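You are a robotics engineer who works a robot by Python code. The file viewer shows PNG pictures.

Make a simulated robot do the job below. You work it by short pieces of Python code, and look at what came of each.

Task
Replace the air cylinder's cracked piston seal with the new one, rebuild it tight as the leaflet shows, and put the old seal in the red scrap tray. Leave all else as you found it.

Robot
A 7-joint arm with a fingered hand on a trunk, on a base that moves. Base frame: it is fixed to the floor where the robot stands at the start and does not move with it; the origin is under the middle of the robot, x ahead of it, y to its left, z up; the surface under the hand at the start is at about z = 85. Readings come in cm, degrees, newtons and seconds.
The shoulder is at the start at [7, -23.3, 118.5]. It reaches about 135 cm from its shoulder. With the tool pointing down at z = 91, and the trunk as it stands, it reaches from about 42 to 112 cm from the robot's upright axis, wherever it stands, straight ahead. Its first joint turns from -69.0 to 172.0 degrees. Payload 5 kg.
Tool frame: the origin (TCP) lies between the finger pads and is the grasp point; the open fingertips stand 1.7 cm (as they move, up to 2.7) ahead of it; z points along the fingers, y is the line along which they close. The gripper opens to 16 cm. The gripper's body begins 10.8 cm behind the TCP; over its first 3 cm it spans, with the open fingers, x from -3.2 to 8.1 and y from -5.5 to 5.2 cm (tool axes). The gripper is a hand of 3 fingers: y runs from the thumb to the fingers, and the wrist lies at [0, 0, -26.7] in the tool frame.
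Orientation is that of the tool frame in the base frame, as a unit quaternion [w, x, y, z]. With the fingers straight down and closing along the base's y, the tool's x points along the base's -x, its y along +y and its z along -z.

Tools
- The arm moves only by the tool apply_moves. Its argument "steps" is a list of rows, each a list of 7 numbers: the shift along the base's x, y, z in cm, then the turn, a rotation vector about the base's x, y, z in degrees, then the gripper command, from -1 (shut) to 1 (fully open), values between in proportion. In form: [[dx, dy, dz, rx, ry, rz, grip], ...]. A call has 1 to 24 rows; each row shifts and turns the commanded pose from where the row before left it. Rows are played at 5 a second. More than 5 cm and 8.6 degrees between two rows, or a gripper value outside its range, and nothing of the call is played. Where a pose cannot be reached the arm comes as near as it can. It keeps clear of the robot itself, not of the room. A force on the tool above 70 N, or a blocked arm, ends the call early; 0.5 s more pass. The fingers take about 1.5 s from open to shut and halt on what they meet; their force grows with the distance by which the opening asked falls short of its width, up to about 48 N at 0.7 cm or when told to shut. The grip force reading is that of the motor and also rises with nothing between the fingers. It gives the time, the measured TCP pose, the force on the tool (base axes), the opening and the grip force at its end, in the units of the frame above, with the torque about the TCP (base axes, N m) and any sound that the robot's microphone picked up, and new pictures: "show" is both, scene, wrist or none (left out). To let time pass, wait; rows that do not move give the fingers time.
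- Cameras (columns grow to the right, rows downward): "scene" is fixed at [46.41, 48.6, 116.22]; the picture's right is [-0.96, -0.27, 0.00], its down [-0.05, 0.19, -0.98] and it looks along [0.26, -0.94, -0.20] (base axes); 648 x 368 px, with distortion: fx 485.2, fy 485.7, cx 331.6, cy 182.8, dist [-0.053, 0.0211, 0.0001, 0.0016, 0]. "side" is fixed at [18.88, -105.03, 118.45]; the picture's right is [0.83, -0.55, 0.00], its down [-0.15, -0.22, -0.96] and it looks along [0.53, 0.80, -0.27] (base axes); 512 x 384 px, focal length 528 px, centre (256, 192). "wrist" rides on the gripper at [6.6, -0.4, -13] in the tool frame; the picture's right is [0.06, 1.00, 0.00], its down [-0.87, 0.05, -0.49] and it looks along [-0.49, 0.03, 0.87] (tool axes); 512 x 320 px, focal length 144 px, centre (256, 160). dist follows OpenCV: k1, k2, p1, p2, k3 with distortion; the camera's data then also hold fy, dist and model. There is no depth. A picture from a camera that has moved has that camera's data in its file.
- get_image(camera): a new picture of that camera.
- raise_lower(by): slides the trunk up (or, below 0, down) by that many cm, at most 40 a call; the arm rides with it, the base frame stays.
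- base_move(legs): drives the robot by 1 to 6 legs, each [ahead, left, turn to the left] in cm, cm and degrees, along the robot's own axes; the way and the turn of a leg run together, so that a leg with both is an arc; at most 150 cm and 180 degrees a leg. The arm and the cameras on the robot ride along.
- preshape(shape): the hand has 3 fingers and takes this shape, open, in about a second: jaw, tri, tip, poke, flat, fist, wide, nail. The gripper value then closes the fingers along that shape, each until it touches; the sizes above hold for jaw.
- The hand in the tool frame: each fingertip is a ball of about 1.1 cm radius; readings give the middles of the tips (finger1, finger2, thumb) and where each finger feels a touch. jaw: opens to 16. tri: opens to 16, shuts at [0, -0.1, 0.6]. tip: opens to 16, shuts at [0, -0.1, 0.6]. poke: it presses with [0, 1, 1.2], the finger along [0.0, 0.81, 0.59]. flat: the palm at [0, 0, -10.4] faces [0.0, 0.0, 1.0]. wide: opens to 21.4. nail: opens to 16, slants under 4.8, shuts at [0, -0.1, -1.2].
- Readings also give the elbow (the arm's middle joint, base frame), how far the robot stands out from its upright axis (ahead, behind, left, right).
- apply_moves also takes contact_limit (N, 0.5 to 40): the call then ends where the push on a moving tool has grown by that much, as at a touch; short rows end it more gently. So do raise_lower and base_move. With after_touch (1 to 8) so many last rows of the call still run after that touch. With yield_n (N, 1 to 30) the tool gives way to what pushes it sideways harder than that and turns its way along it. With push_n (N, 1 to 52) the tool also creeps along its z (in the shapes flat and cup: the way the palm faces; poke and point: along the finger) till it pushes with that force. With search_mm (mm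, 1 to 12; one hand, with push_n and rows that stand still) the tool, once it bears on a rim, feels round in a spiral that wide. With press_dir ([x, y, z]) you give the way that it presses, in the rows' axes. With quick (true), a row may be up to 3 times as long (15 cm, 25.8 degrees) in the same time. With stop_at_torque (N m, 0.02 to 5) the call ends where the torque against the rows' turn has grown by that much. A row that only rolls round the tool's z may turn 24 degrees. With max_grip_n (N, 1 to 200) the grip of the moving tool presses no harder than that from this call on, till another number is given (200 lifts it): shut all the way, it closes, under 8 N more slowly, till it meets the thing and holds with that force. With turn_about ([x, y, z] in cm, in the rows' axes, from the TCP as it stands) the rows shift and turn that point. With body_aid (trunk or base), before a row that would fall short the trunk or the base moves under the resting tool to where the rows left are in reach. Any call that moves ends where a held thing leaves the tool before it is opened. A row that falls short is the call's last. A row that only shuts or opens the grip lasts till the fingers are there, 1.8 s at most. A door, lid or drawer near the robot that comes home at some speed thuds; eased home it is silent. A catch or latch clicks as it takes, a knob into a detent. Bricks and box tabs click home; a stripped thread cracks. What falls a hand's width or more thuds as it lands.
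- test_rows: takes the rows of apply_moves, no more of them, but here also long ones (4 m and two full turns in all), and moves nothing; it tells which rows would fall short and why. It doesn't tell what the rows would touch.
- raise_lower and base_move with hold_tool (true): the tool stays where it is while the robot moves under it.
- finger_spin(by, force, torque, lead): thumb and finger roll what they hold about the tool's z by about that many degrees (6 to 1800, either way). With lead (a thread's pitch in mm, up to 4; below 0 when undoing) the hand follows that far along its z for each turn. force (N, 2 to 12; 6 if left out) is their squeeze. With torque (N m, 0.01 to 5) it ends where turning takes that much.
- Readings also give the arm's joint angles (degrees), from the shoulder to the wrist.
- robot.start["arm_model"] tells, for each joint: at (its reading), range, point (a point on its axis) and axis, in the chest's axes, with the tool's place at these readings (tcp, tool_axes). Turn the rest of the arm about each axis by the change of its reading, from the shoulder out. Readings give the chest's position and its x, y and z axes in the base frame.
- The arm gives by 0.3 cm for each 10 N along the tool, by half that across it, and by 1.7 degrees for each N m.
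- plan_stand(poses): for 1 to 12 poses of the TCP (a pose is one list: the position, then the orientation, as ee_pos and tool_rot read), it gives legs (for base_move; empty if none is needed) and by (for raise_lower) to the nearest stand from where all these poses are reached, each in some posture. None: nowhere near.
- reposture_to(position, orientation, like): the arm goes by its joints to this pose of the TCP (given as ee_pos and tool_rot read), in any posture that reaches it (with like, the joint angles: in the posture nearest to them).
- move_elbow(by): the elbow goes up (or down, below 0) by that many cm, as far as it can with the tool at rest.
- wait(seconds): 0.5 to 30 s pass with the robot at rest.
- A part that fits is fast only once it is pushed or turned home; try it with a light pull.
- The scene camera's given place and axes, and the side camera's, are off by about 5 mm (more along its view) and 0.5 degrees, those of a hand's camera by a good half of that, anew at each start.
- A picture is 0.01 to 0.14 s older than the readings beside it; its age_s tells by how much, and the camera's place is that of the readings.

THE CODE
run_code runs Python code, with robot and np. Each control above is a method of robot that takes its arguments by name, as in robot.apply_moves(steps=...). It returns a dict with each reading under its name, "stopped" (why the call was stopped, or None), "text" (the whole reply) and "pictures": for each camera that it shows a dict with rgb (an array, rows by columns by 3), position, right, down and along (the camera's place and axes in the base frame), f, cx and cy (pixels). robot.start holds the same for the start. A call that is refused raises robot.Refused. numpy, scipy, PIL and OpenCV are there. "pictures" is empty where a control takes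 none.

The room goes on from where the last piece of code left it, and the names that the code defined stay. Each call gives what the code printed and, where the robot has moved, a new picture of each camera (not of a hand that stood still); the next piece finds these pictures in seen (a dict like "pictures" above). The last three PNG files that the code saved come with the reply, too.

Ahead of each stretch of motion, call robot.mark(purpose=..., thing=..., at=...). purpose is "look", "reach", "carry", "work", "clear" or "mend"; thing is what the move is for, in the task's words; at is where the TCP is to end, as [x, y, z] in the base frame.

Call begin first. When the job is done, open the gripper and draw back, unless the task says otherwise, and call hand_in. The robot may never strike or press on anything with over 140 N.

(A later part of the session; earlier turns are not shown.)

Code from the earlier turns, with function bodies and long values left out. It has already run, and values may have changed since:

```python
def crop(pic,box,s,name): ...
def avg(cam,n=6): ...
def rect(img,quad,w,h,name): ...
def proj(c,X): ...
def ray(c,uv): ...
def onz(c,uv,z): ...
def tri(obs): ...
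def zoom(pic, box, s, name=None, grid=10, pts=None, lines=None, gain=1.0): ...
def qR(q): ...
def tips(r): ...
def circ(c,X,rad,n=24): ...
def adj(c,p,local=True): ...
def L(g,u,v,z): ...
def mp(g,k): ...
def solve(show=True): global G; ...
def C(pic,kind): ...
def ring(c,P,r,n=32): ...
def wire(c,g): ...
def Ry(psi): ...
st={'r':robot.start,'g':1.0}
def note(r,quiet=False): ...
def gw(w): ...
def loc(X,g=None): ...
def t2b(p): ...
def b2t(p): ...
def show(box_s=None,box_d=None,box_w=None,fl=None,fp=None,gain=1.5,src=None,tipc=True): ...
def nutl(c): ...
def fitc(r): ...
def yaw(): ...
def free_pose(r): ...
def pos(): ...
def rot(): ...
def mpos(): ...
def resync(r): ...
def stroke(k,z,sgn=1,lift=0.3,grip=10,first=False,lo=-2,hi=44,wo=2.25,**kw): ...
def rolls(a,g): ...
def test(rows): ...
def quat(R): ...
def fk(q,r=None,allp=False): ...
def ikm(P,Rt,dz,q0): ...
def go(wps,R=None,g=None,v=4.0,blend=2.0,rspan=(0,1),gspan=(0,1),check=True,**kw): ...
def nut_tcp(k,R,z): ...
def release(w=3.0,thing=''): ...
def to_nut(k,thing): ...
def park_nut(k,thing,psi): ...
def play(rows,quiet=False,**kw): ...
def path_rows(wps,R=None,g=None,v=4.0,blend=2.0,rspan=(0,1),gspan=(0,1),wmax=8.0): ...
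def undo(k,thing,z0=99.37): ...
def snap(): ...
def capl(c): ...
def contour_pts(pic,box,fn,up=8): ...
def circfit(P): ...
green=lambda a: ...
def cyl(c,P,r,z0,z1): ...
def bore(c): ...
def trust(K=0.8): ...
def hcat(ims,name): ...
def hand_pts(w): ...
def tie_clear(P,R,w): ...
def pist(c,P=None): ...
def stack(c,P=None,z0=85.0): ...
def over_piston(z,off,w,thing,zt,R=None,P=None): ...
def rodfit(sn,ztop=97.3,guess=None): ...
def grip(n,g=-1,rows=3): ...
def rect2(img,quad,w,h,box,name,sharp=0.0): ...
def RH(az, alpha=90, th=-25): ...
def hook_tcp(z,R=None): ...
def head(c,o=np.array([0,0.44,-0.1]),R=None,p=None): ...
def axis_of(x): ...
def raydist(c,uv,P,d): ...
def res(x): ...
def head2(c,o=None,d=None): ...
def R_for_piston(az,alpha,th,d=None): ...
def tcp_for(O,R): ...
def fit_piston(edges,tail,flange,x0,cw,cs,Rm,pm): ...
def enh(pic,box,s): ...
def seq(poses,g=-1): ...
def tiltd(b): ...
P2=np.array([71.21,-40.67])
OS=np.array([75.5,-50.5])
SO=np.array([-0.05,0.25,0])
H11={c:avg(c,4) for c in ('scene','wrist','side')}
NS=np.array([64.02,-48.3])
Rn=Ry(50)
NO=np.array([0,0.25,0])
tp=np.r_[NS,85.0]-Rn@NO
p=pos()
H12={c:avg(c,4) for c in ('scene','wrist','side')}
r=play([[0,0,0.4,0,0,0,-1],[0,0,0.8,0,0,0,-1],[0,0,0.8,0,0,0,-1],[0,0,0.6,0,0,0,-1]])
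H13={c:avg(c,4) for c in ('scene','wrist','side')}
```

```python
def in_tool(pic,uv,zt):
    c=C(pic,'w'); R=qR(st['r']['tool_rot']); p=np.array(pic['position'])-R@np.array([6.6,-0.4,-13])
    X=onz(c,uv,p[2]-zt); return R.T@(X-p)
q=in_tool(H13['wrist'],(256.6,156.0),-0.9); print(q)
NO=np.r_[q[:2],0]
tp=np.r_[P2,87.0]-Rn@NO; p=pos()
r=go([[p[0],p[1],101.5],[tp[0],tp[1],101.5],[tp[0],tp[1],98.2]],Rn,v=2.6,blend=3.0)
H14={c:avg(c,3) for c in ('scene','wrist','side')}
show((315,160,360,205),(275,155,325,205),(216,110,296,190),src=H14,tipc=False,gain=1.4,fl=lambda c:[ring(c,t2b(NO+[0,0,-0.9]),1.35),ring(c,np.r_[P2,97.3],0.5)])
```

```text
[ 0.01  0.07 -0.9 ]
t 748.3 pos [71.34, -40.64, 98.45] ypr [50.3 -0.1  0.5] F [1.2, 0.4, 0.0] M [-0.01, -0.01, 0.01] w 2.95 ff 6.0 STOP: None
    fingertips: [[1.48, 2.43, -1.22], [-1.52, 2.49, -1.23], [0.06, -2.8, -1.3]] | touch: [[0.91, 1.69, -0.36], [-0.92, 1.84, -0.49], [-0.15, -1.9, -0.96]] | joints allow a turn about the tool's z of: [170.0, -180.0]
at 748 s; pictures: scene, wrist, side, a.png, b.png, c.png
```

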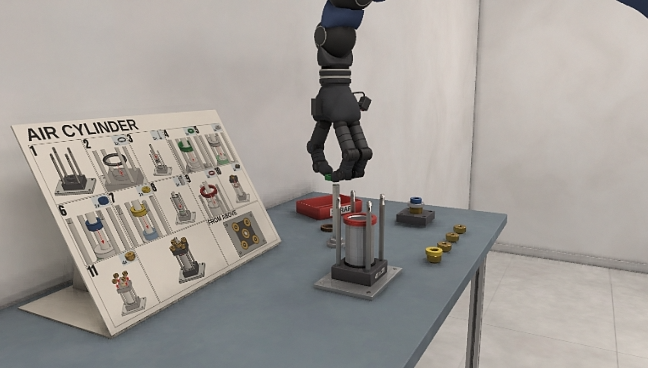

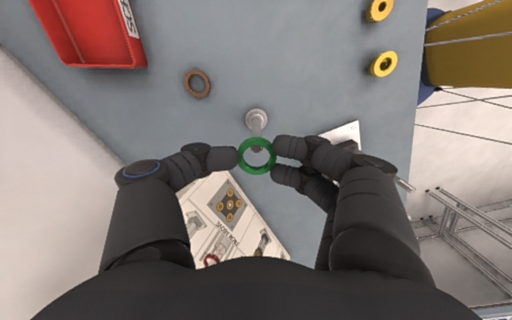

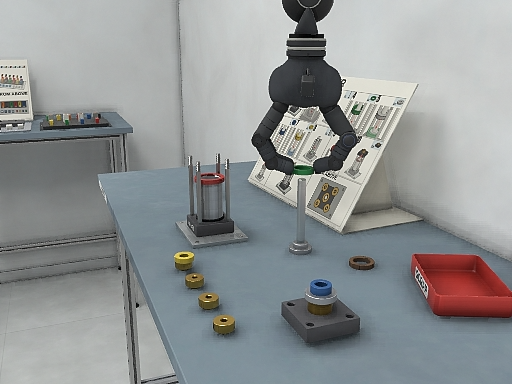

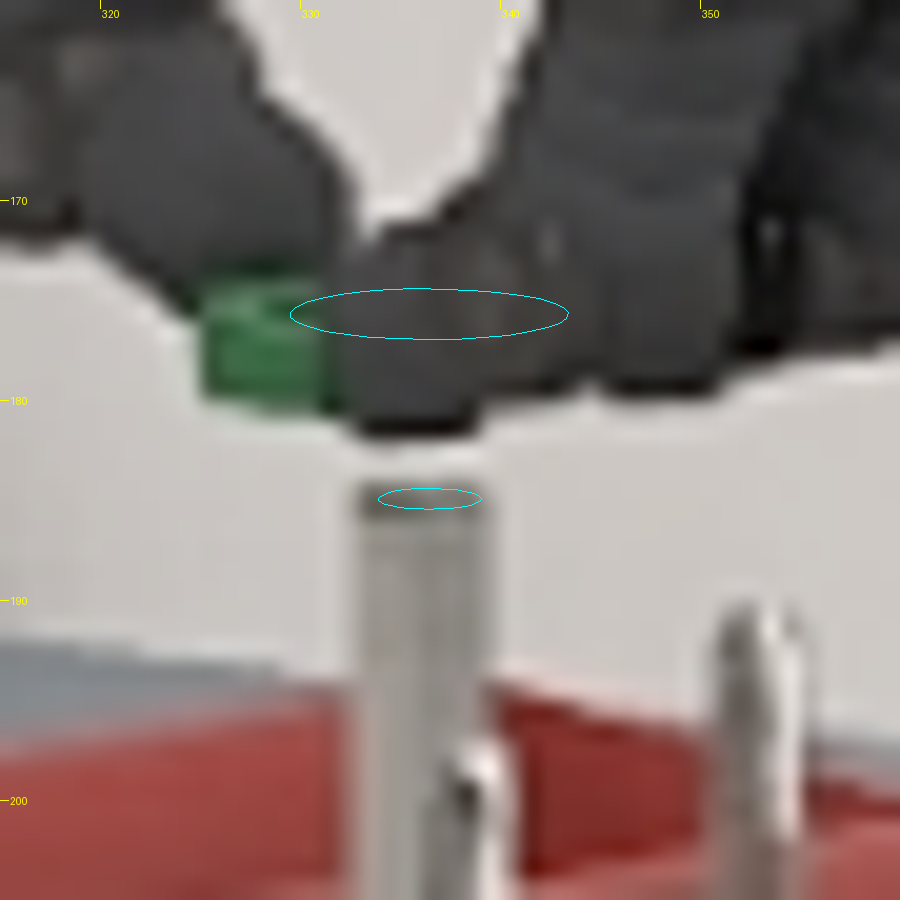

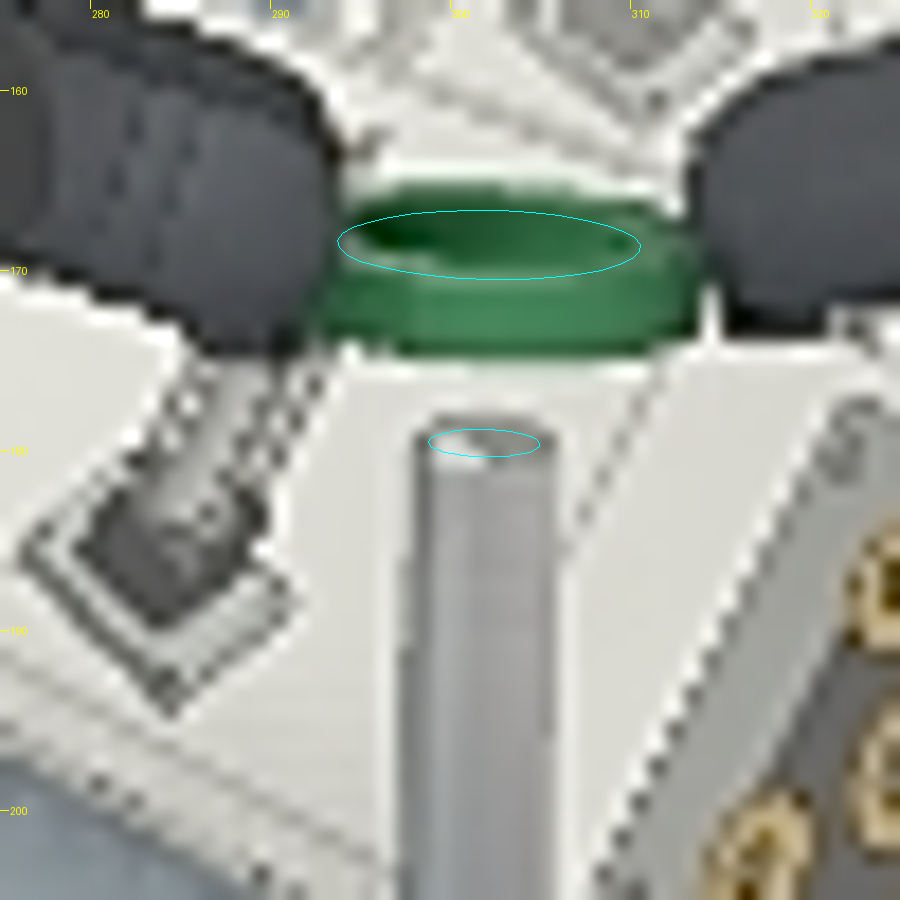

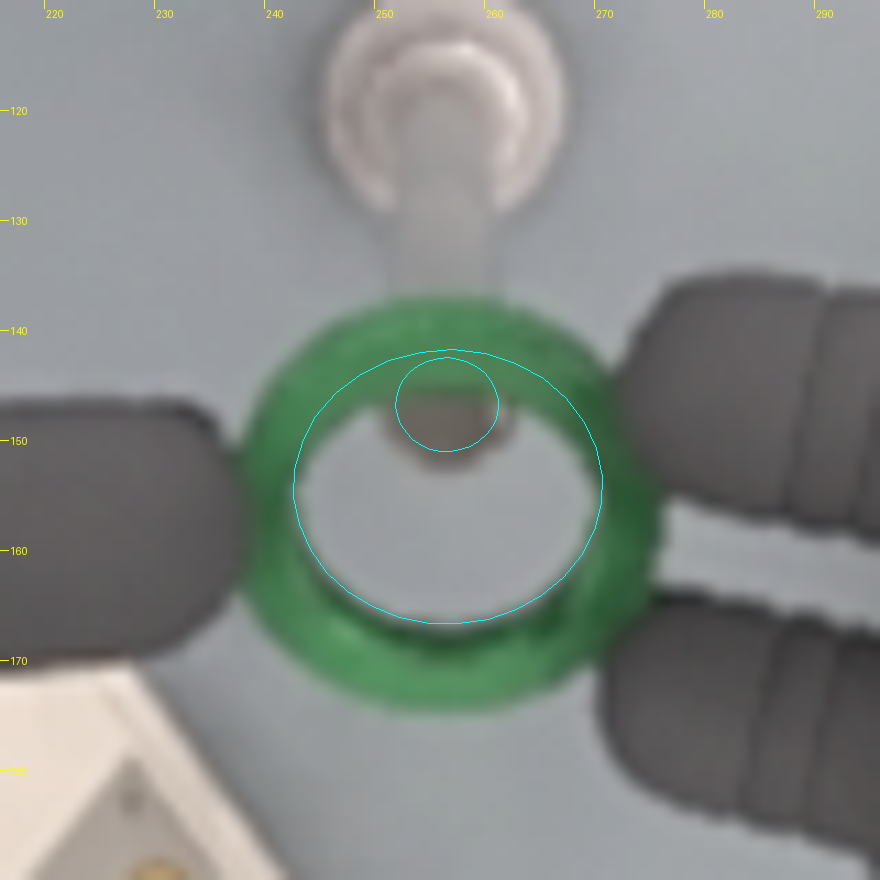

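```python
trust()
r=go([tp],Rn,v=2.2)
H15={c:avg(c,4) for c in ('wrist','side')}
show(None,(275,165,325,260),(226,120,286,180),src=H15,tipc=False,gain=1.4,fl=lambda c:[ring(c,np.r_[P2,86.5],1.2),ring(c,np.r_[P2,85.75],1.93)])
print(mpos()+rot()@NO)
```

```text
t 750.4 pos [71.01, -40.72, 86.83] ypr [49.8 -0.5  0.2] F [0.2, -0.3, -0.1] M [-0.05, -0.01, -0.01] w 2.92 ff 5.8 STOP: None
    fingertips: [[1.48, 2.43, -1.22], [-1.52, 2.49, -1.23], [0.06, -2.8, -1.3]] | touch: [[0.84, 1.71, -0.36], [-0.93, 1.82, -0.48], [-0.11, -1.9, -0.89]] | joints allow a turn about the tool's z of: [170.0, -180.0]
[ 70.95 -40.68  86.83]
at 750 s; pictures: scene, wrist, side, b.png, c.png
```

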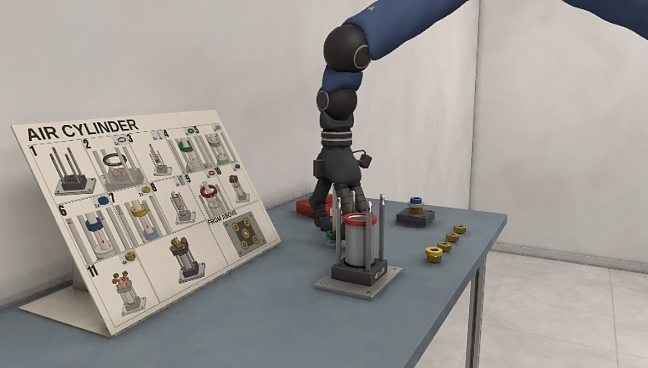

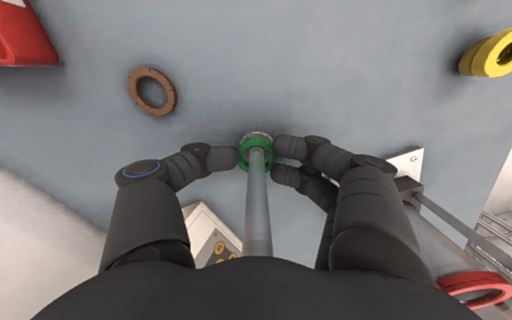

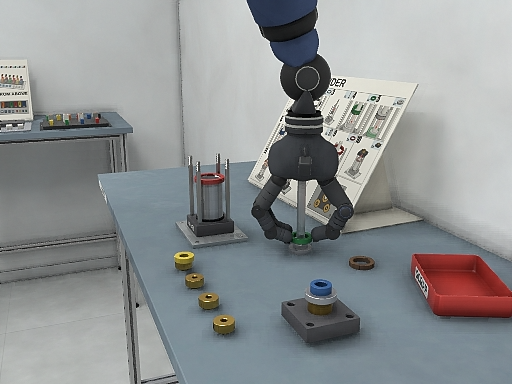

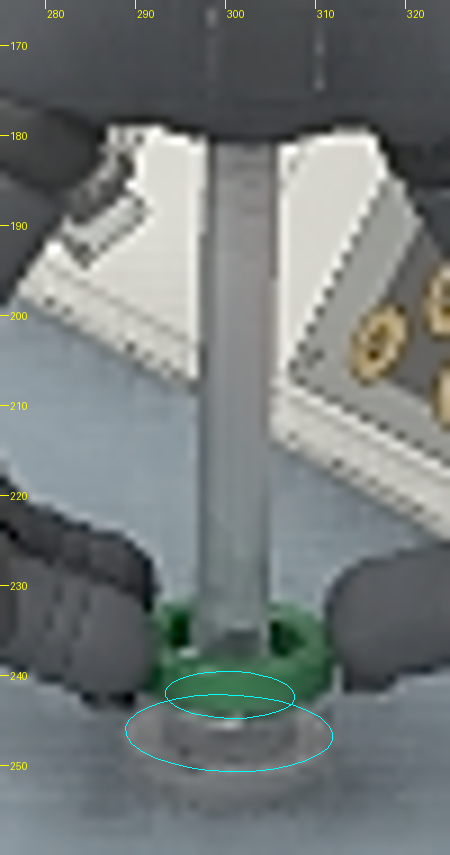

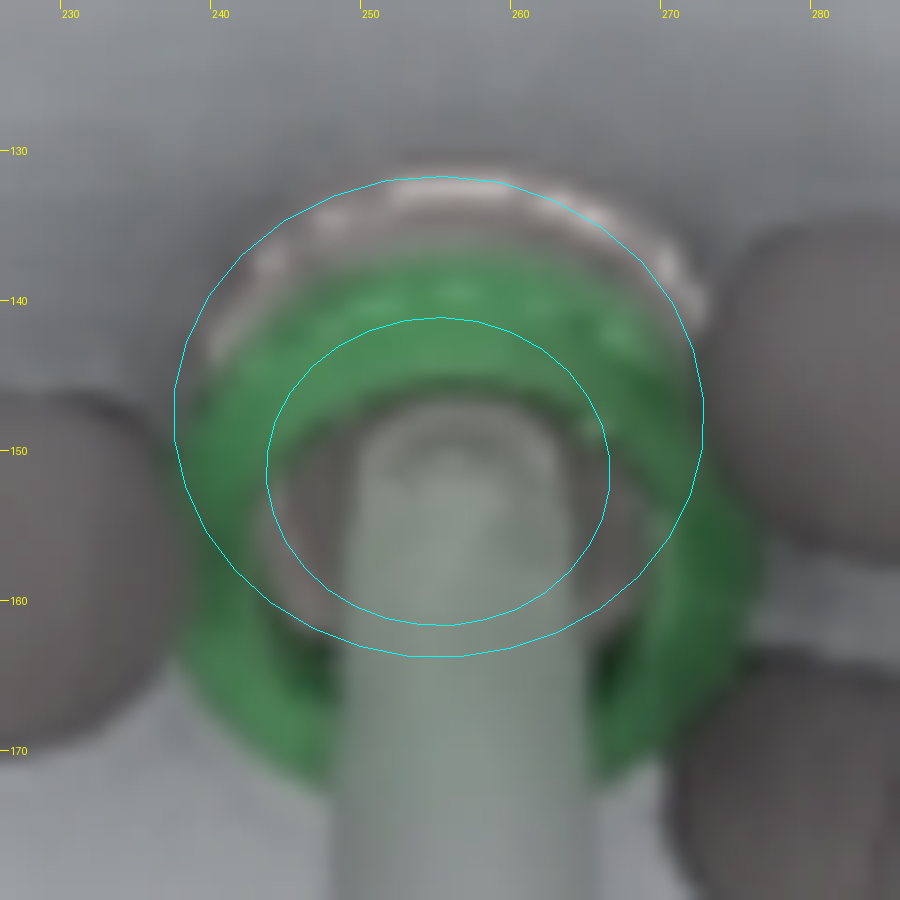

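```python
q=in_tool(H15['wrist'],(256.3,147.6),mpos()[2]-85.75); print(q)
d=rot()@np.array([-0.15,0,0])
r=play([[d[0],d[1],-0.15,0,0,0,-1]]+[[0,0,-0.25,0,0,0,-1]]*5,contact_limit=2.5)
H16={c:avg(c,4) for c in ('wrist','side','scene')}
show((315,165,360,255),(275,215,325,260),(226,120,286,180),src=H16,tipc=False,gain=1.4)
```

```text
[0.01 0.04 1.08]
t 751.7 pos [71.26, -40.86, 86.52] ypr [49.8 -0.5  0.2] F [-0.8, 0.7, 1.2] M [0.01, 0.01, -0.02] w 2.92 ff 5.8 STOP: stopped in row 4: the force on the tool changed by as much as was asked; the commanded pose now lies on the row's line, as far along as the tool got
    fingertips: [[1.48, 2.43, -1.22], [-1.52, 2.49, -1.23], [0.06, -2.8, -1.3]] | touch: [[0.87, 1.67, -0.42], [-0.92, 1.75, -0.4], [-0.04, -1.99, -0.87]] | joints allow a turn about the tool's z of: [170.0, -180.0] | stopped in row 4: the force on the tool changed by as much as was asked; the commanded pose now lies on the row's line, as far along as the tool got
at 752 s; pictures: scene, wrist, side, a.png, b.png, c.png
```

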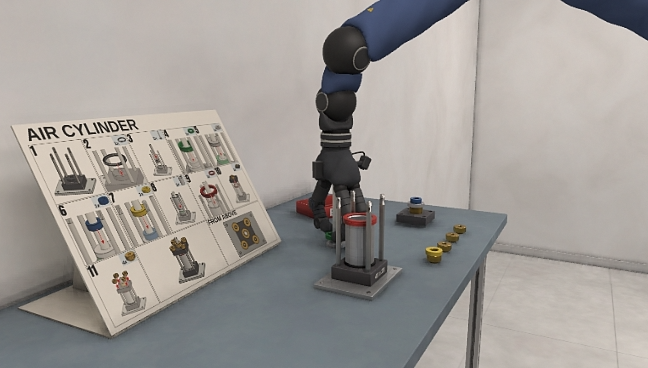

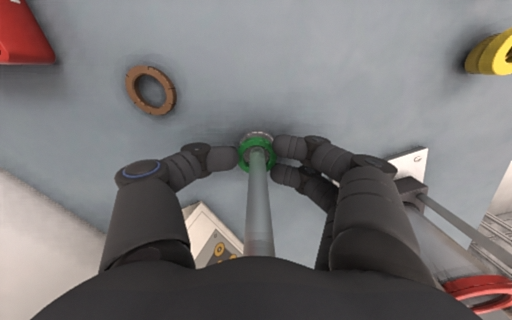

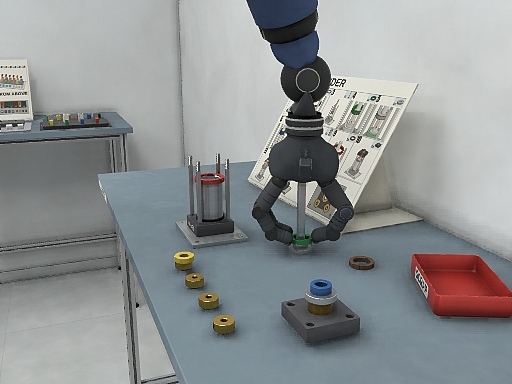

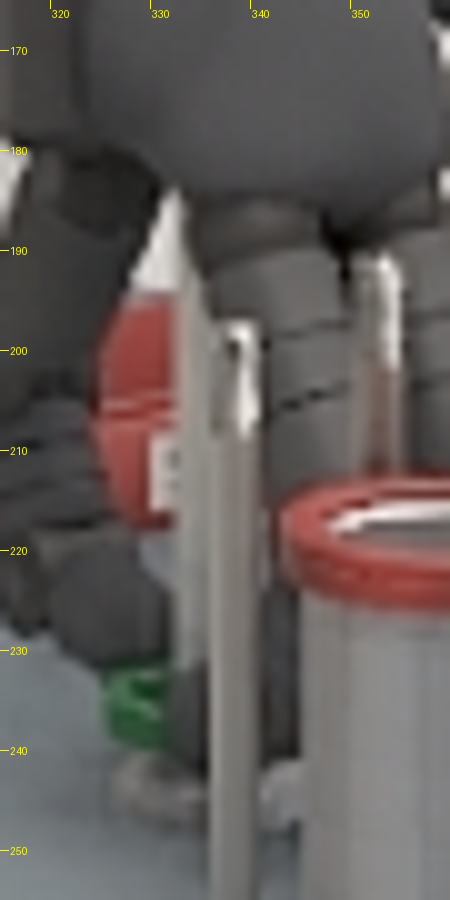

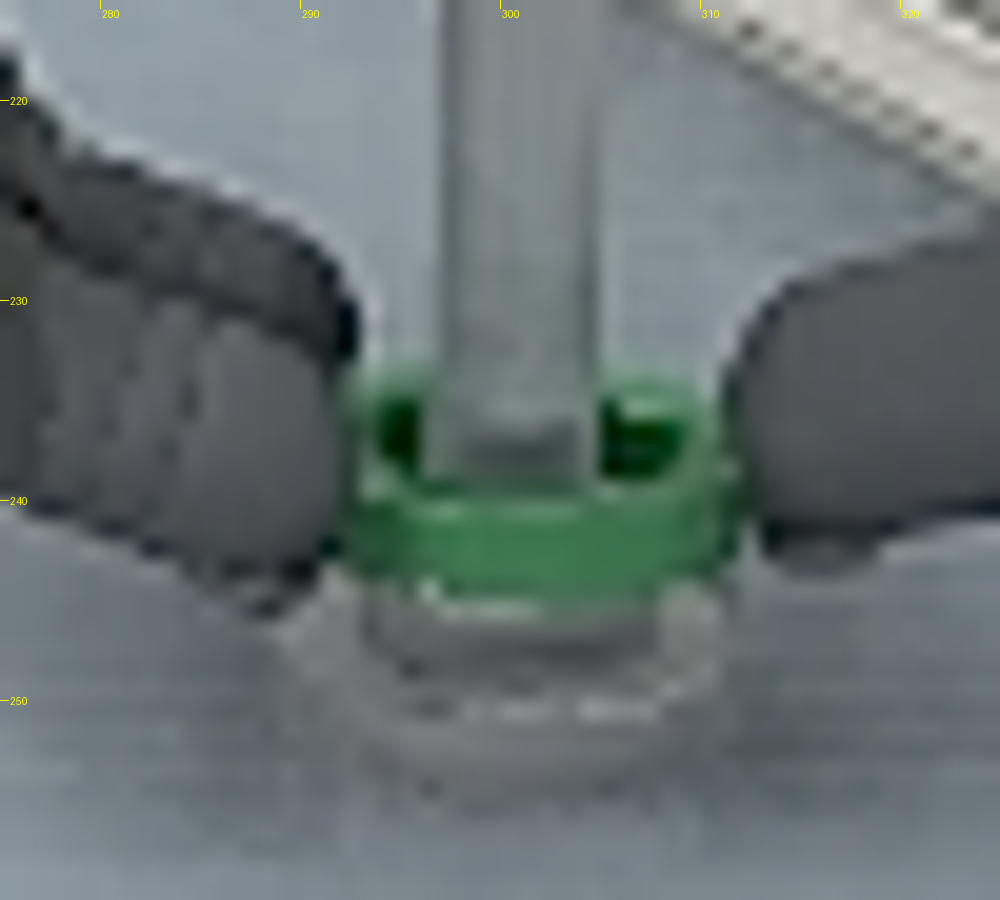

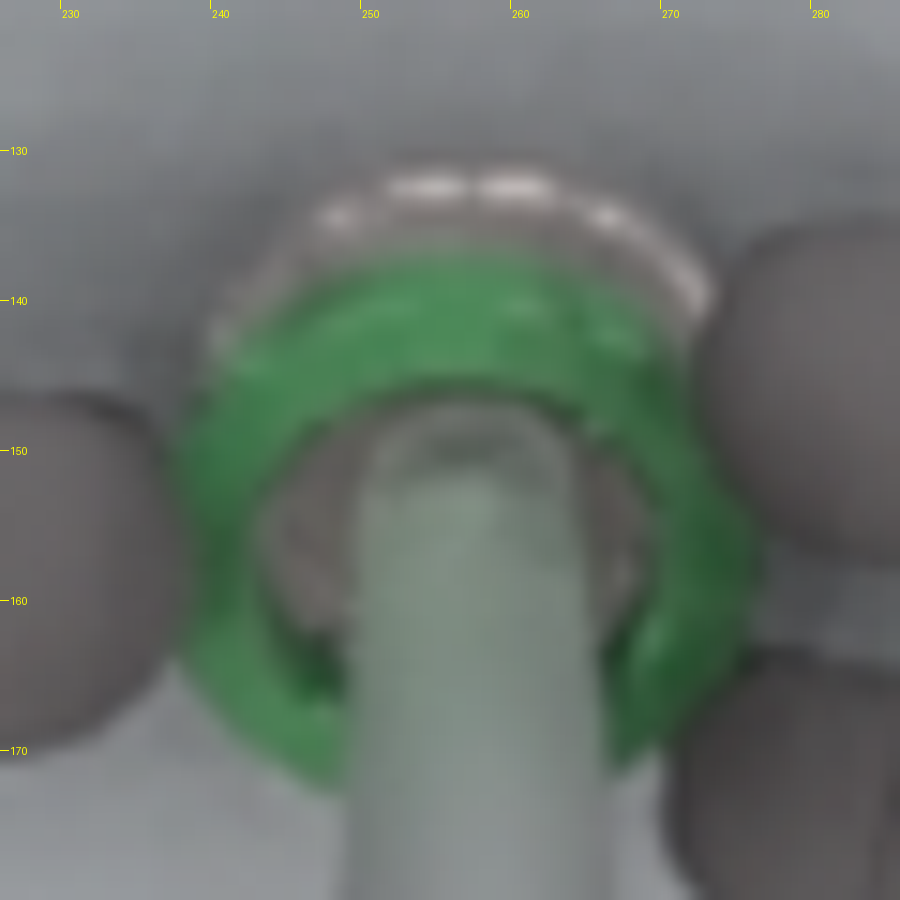

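```python
d=rot()@np.array([0.08,0.12,0])
r=play([[d[0],d[1],0.08,0,0,0,-1],[0,0,0,0,0,0,-1]],quiet=True)
robot.mark(purpose='clear',thing='new seal',at=list(pos()+[0,0,13]))
r=play([[0,0,0,0,0,0,gw(4.3)]])
H17={c:avg(c,4) for c in ('wrist','side','scene')}
show(None,(275,215,325,260),(226,120,286,180),src=H17,tipc=False,gain=1.4)
```

```text
t 753.1 pos [71.28, -40.65, 86.6] ypr [49.8 -0.5  0.2] F [-0.1, -0.3, 0.8] M [0.05, 0.0, 0.0] w 4.6 ff 0.0 STOP: None
    mean force: [-0.26, 0.03, 0.37] | fingertips: [[1.47, 3.21, -1.25], [-1.53, 3.16, -1.19], [-0.01, -3.29, -1.34]] | joints allow a turn about the tool's z of: [170.0, -180.0]
at 753 s; pictures: scene, wrist, side, b.png, c.png
```

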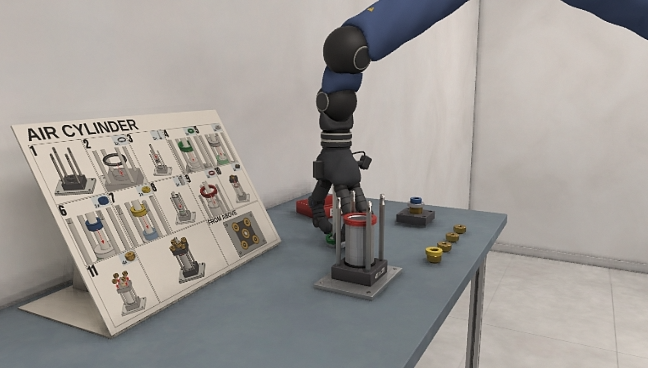

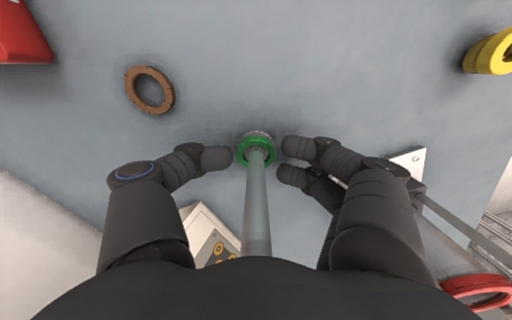

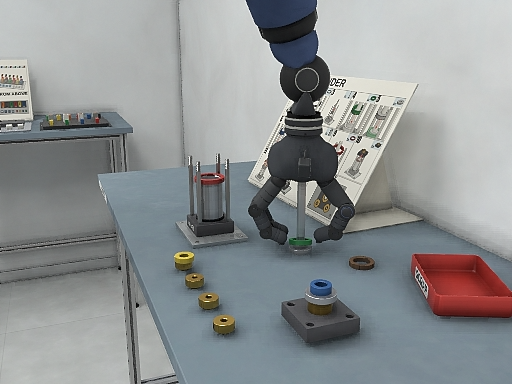

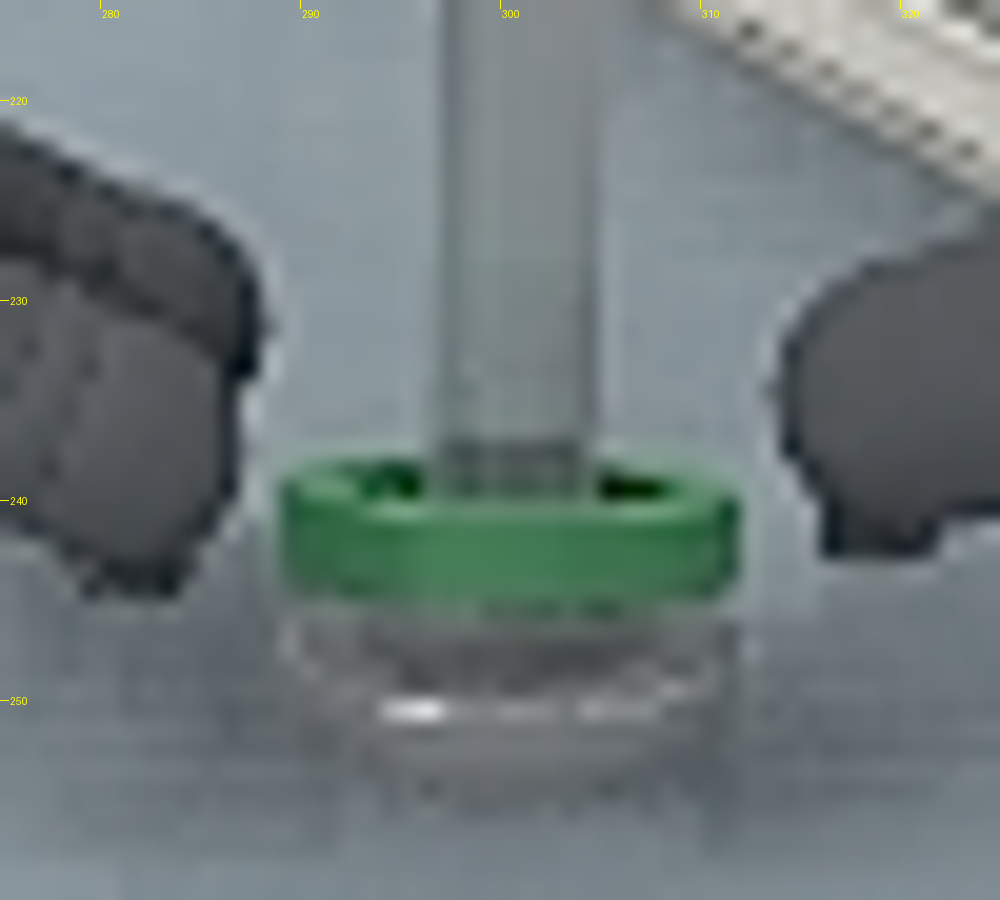

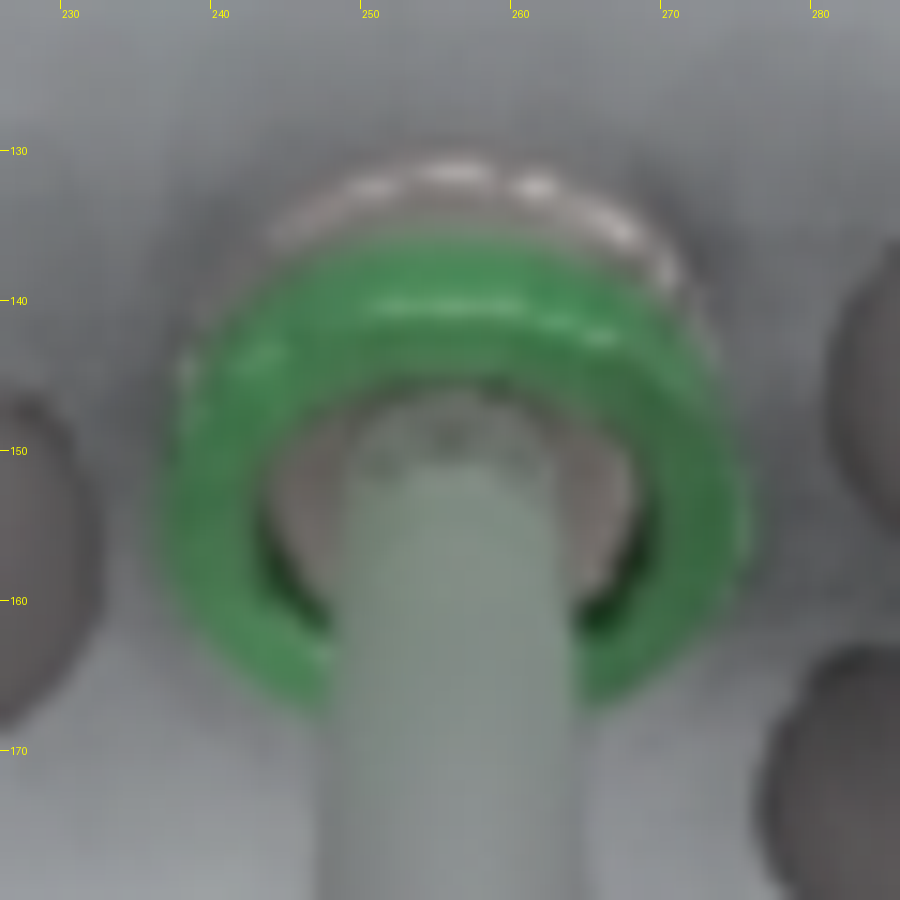

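```python
robot.mark(purpose='mend',thing='new seal: seat it on the hub',at=[71.4,-40.85,86.95])
Rn=Ry(50); SO=np.array([-0.08,0.22,0]); tp=np.r_[P2,87.45]-Rn@SO+Rn@np.array([0.05,0,0])
r=go([tp+[0,0,2.2]],Rn,v=1.2)
r=note(robot.preshape(shape='tip'),quiet=True); st['g']=1
r=play([[0,0,0,0,0,0,gw(4.3)]],quiet=True)
trust()
r=go([tp],Rn,v=0.7)
H18={c:avg(c,4) for c in ('wrist','side')}
show(None,(275,215,325,260),(226,115,286,175),src=H18,tipc=False,gain=1.4,fl=lambda c:[ring(c,np.r_[P2,85.75],1.93),ring(c,np.r_[t2b(SO)[:2],85.75],1.93)])
```

```text
t 754.3 pos [71.37, -40.82, 89.68] ypr [49.6  0.3  0.1] F [-0.4, 0.7, 0.8] M [0.01, 0.05, -0.03] w 4.14 ff 0.0 STOP: None
    fingertips: [[1.47, 3.21, -1.25], [-1.53, 3.16, -1.19], [0.0, -3.43, -1.3]] | joints allow a turn about the tool's z of: [170.0, -180.0]
t 759.5 pos [71.23, -40.79, 87.35] ypr [50.3  0.2 -0.3] F [-0.4, 0.3, -0.1] M [-0.05, -0.01, -0.02] w 4.12 ff 0.1 STOP: None
    fingertips: [[1.52, 3.28, 0.71], [-1.5, 3.21, 0.7], [-0.07, -3.31, 0.44]] | joints allow a turn about the tool's z of: [170.0, -180.0]
at 760 s; pictures: scene, wrist, side, b.png, c.png
```

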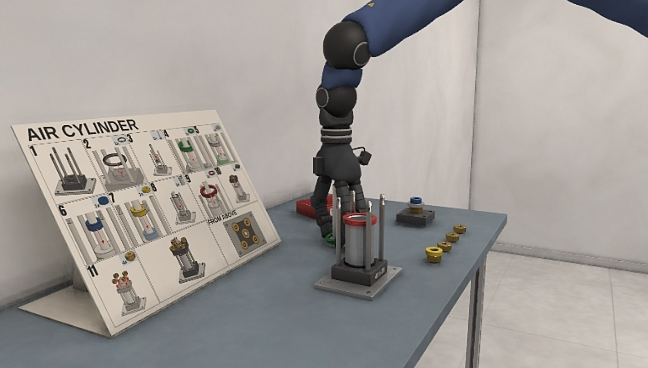

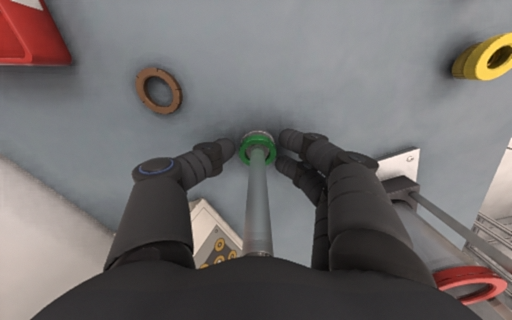

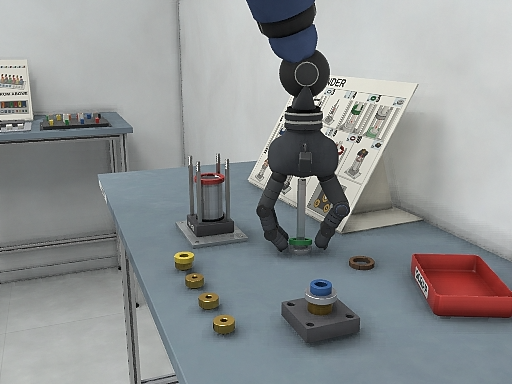

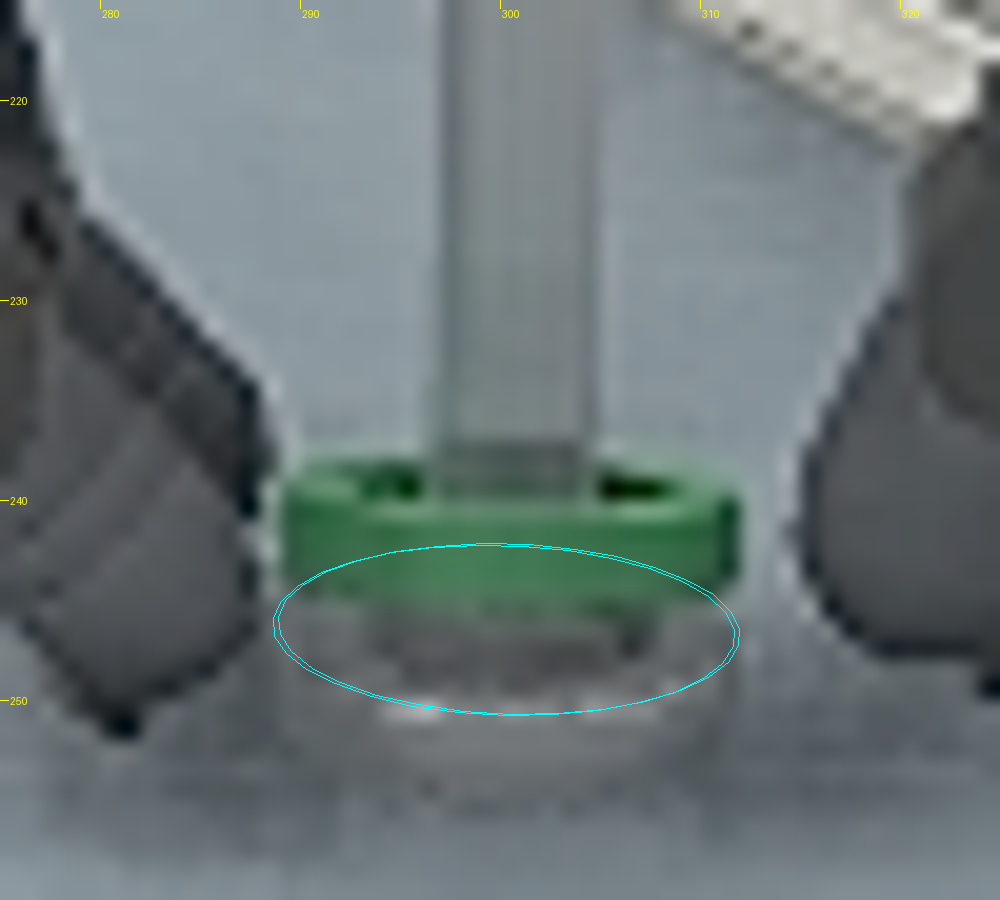

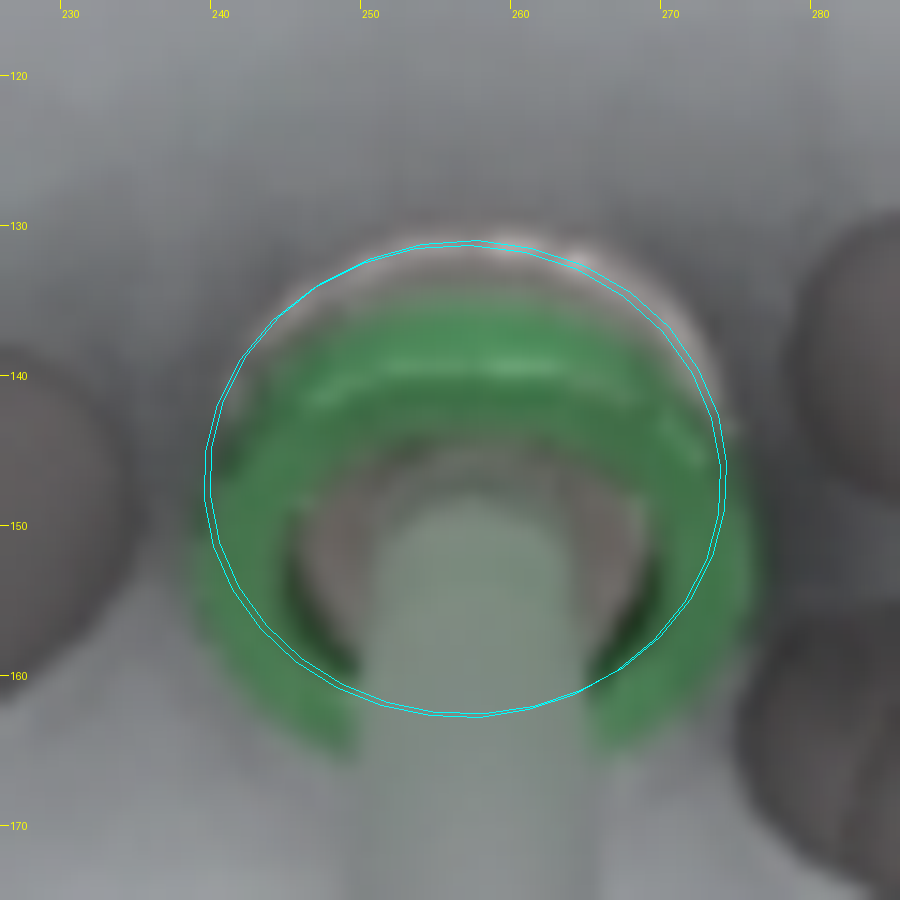

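```python
d=rot()@np.array([0.2,0.08,0])
r=play([[d[0],d[1],0.1,0,0,0,gw(4.3)]]+[[0,0,0,0,0,0,-1]]*2,max_grip_n=4.5)
H19={c:avg(c,3) for c in ('wrist','side')}
show(None,(275,215,325,260),(226,115,286,175),src=H19,tipc=False,gain=1.4)
```

```text
t 760.8 pos [71.07, -40.87, 87.63] ypr [50.3  0.2 -0.3] F [0.6, 0.2, 0.5] M [0.0, 0.0, 0.04] w 2.93 ff 3.5 STOP: None
    mean force: [-0.04, 0.08, 1.09] | fingertips: [[1.49, 1.98, 0.7], [-1.5, 2.67, 0.7], [-0.05, -2.95, 0.44]] | touch: [[0.84, 1.25, 0.81], [-1.23, 1.79, 0.73], [-0.19, -1.9, 0.62]] | joints allow a turn about the tool's z of: [170.0, -180.0]
at 761 s; pictures: scene, wrist, side, b.png, c.png
```

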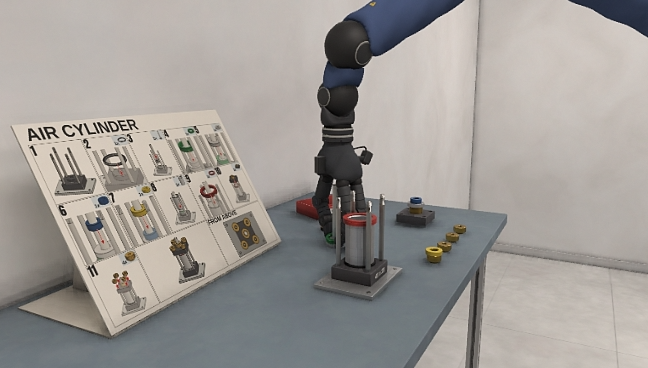

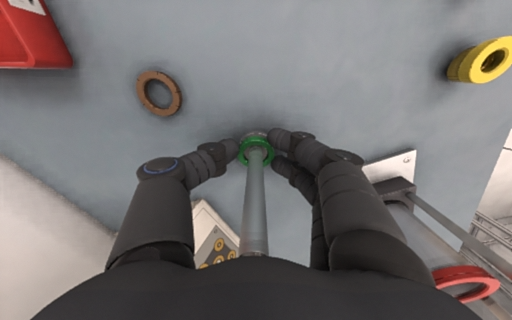

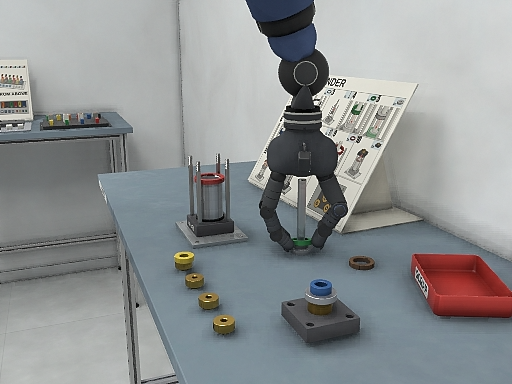

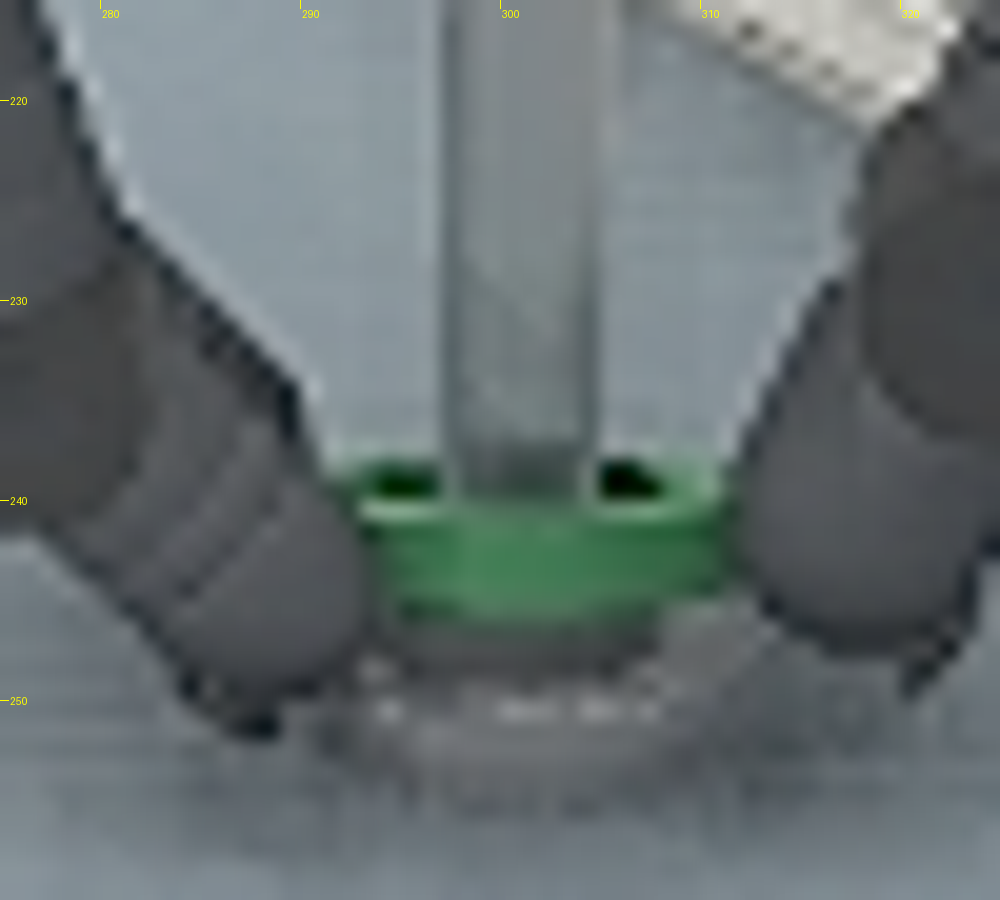

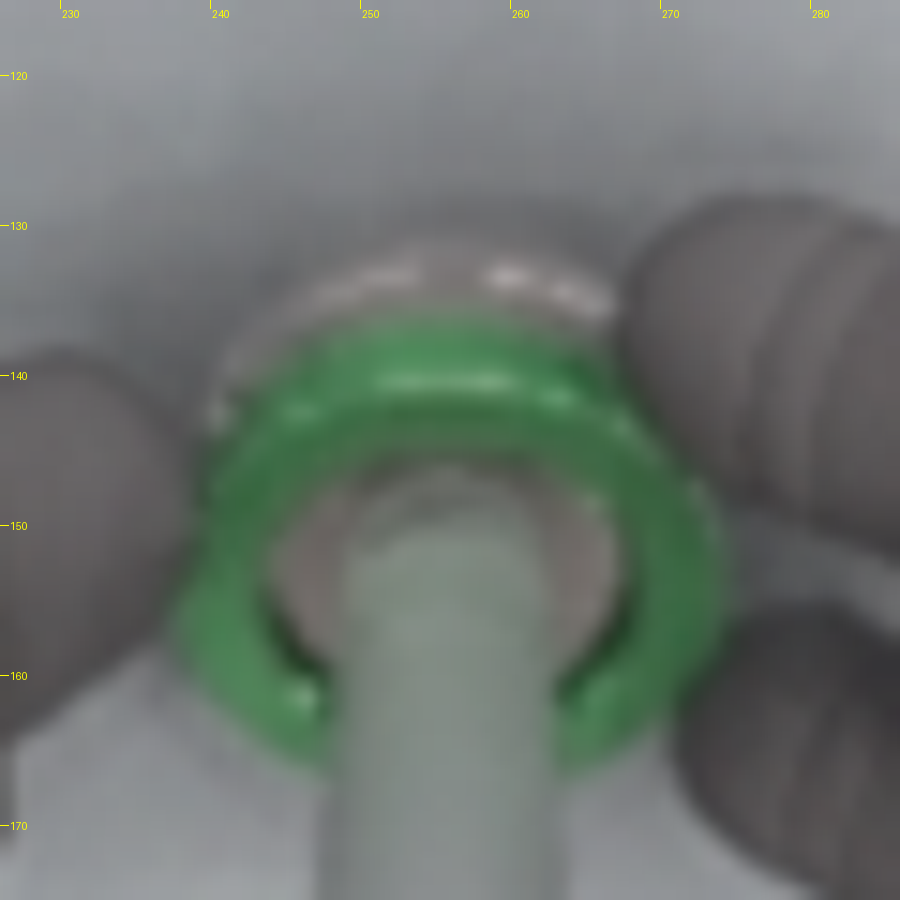

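```python
d=rot()@np.array([0.06,0,0])
r=play([[d[0],d[1],-0.2,0,0,0,-1]]+[[0,0,-0.17,0,0,0,-1]]*3,max_grip_n=6,contact_limit=5)
H20={c:avg(c,3) for c in ('wrist','side')}
show(None,(275,215,325,260),(226,115,286,175),src=H20,tipc=False,gain=1.4)
```

```text
t 762.4 pos [70.98, -41.03, 86.85] ypr [50.3  0.2 -0.1] F [0.9, 0.0, 2.3] M [0.03, -0.02, 0.0] w 2.85 ff 6.0 STOP: stopped in row 4: the force on the tool changed by as much as was asked; the commanded pose now lies on the row's line, as far along as the tool got
    fingertips: [[1.53, 2.05, 0.49], [-1.5, 2.67, 0.7], [0.01, -2.78, 0.42]] | touch: [[0.89, 1.36, 0.52], [-1.44, 1.95, 0.72], [-0.12, -1.72, 0.49]] | joints allow a turn about the tool's z of: [170.0, -180.0] | stopped in row 4: the force on the tool changed by as much as was asked; the commanded pose now lies on the row's line, as far along as the tool got
at 762 s; pictures: scene, wrist, side, b.png, c.png
```

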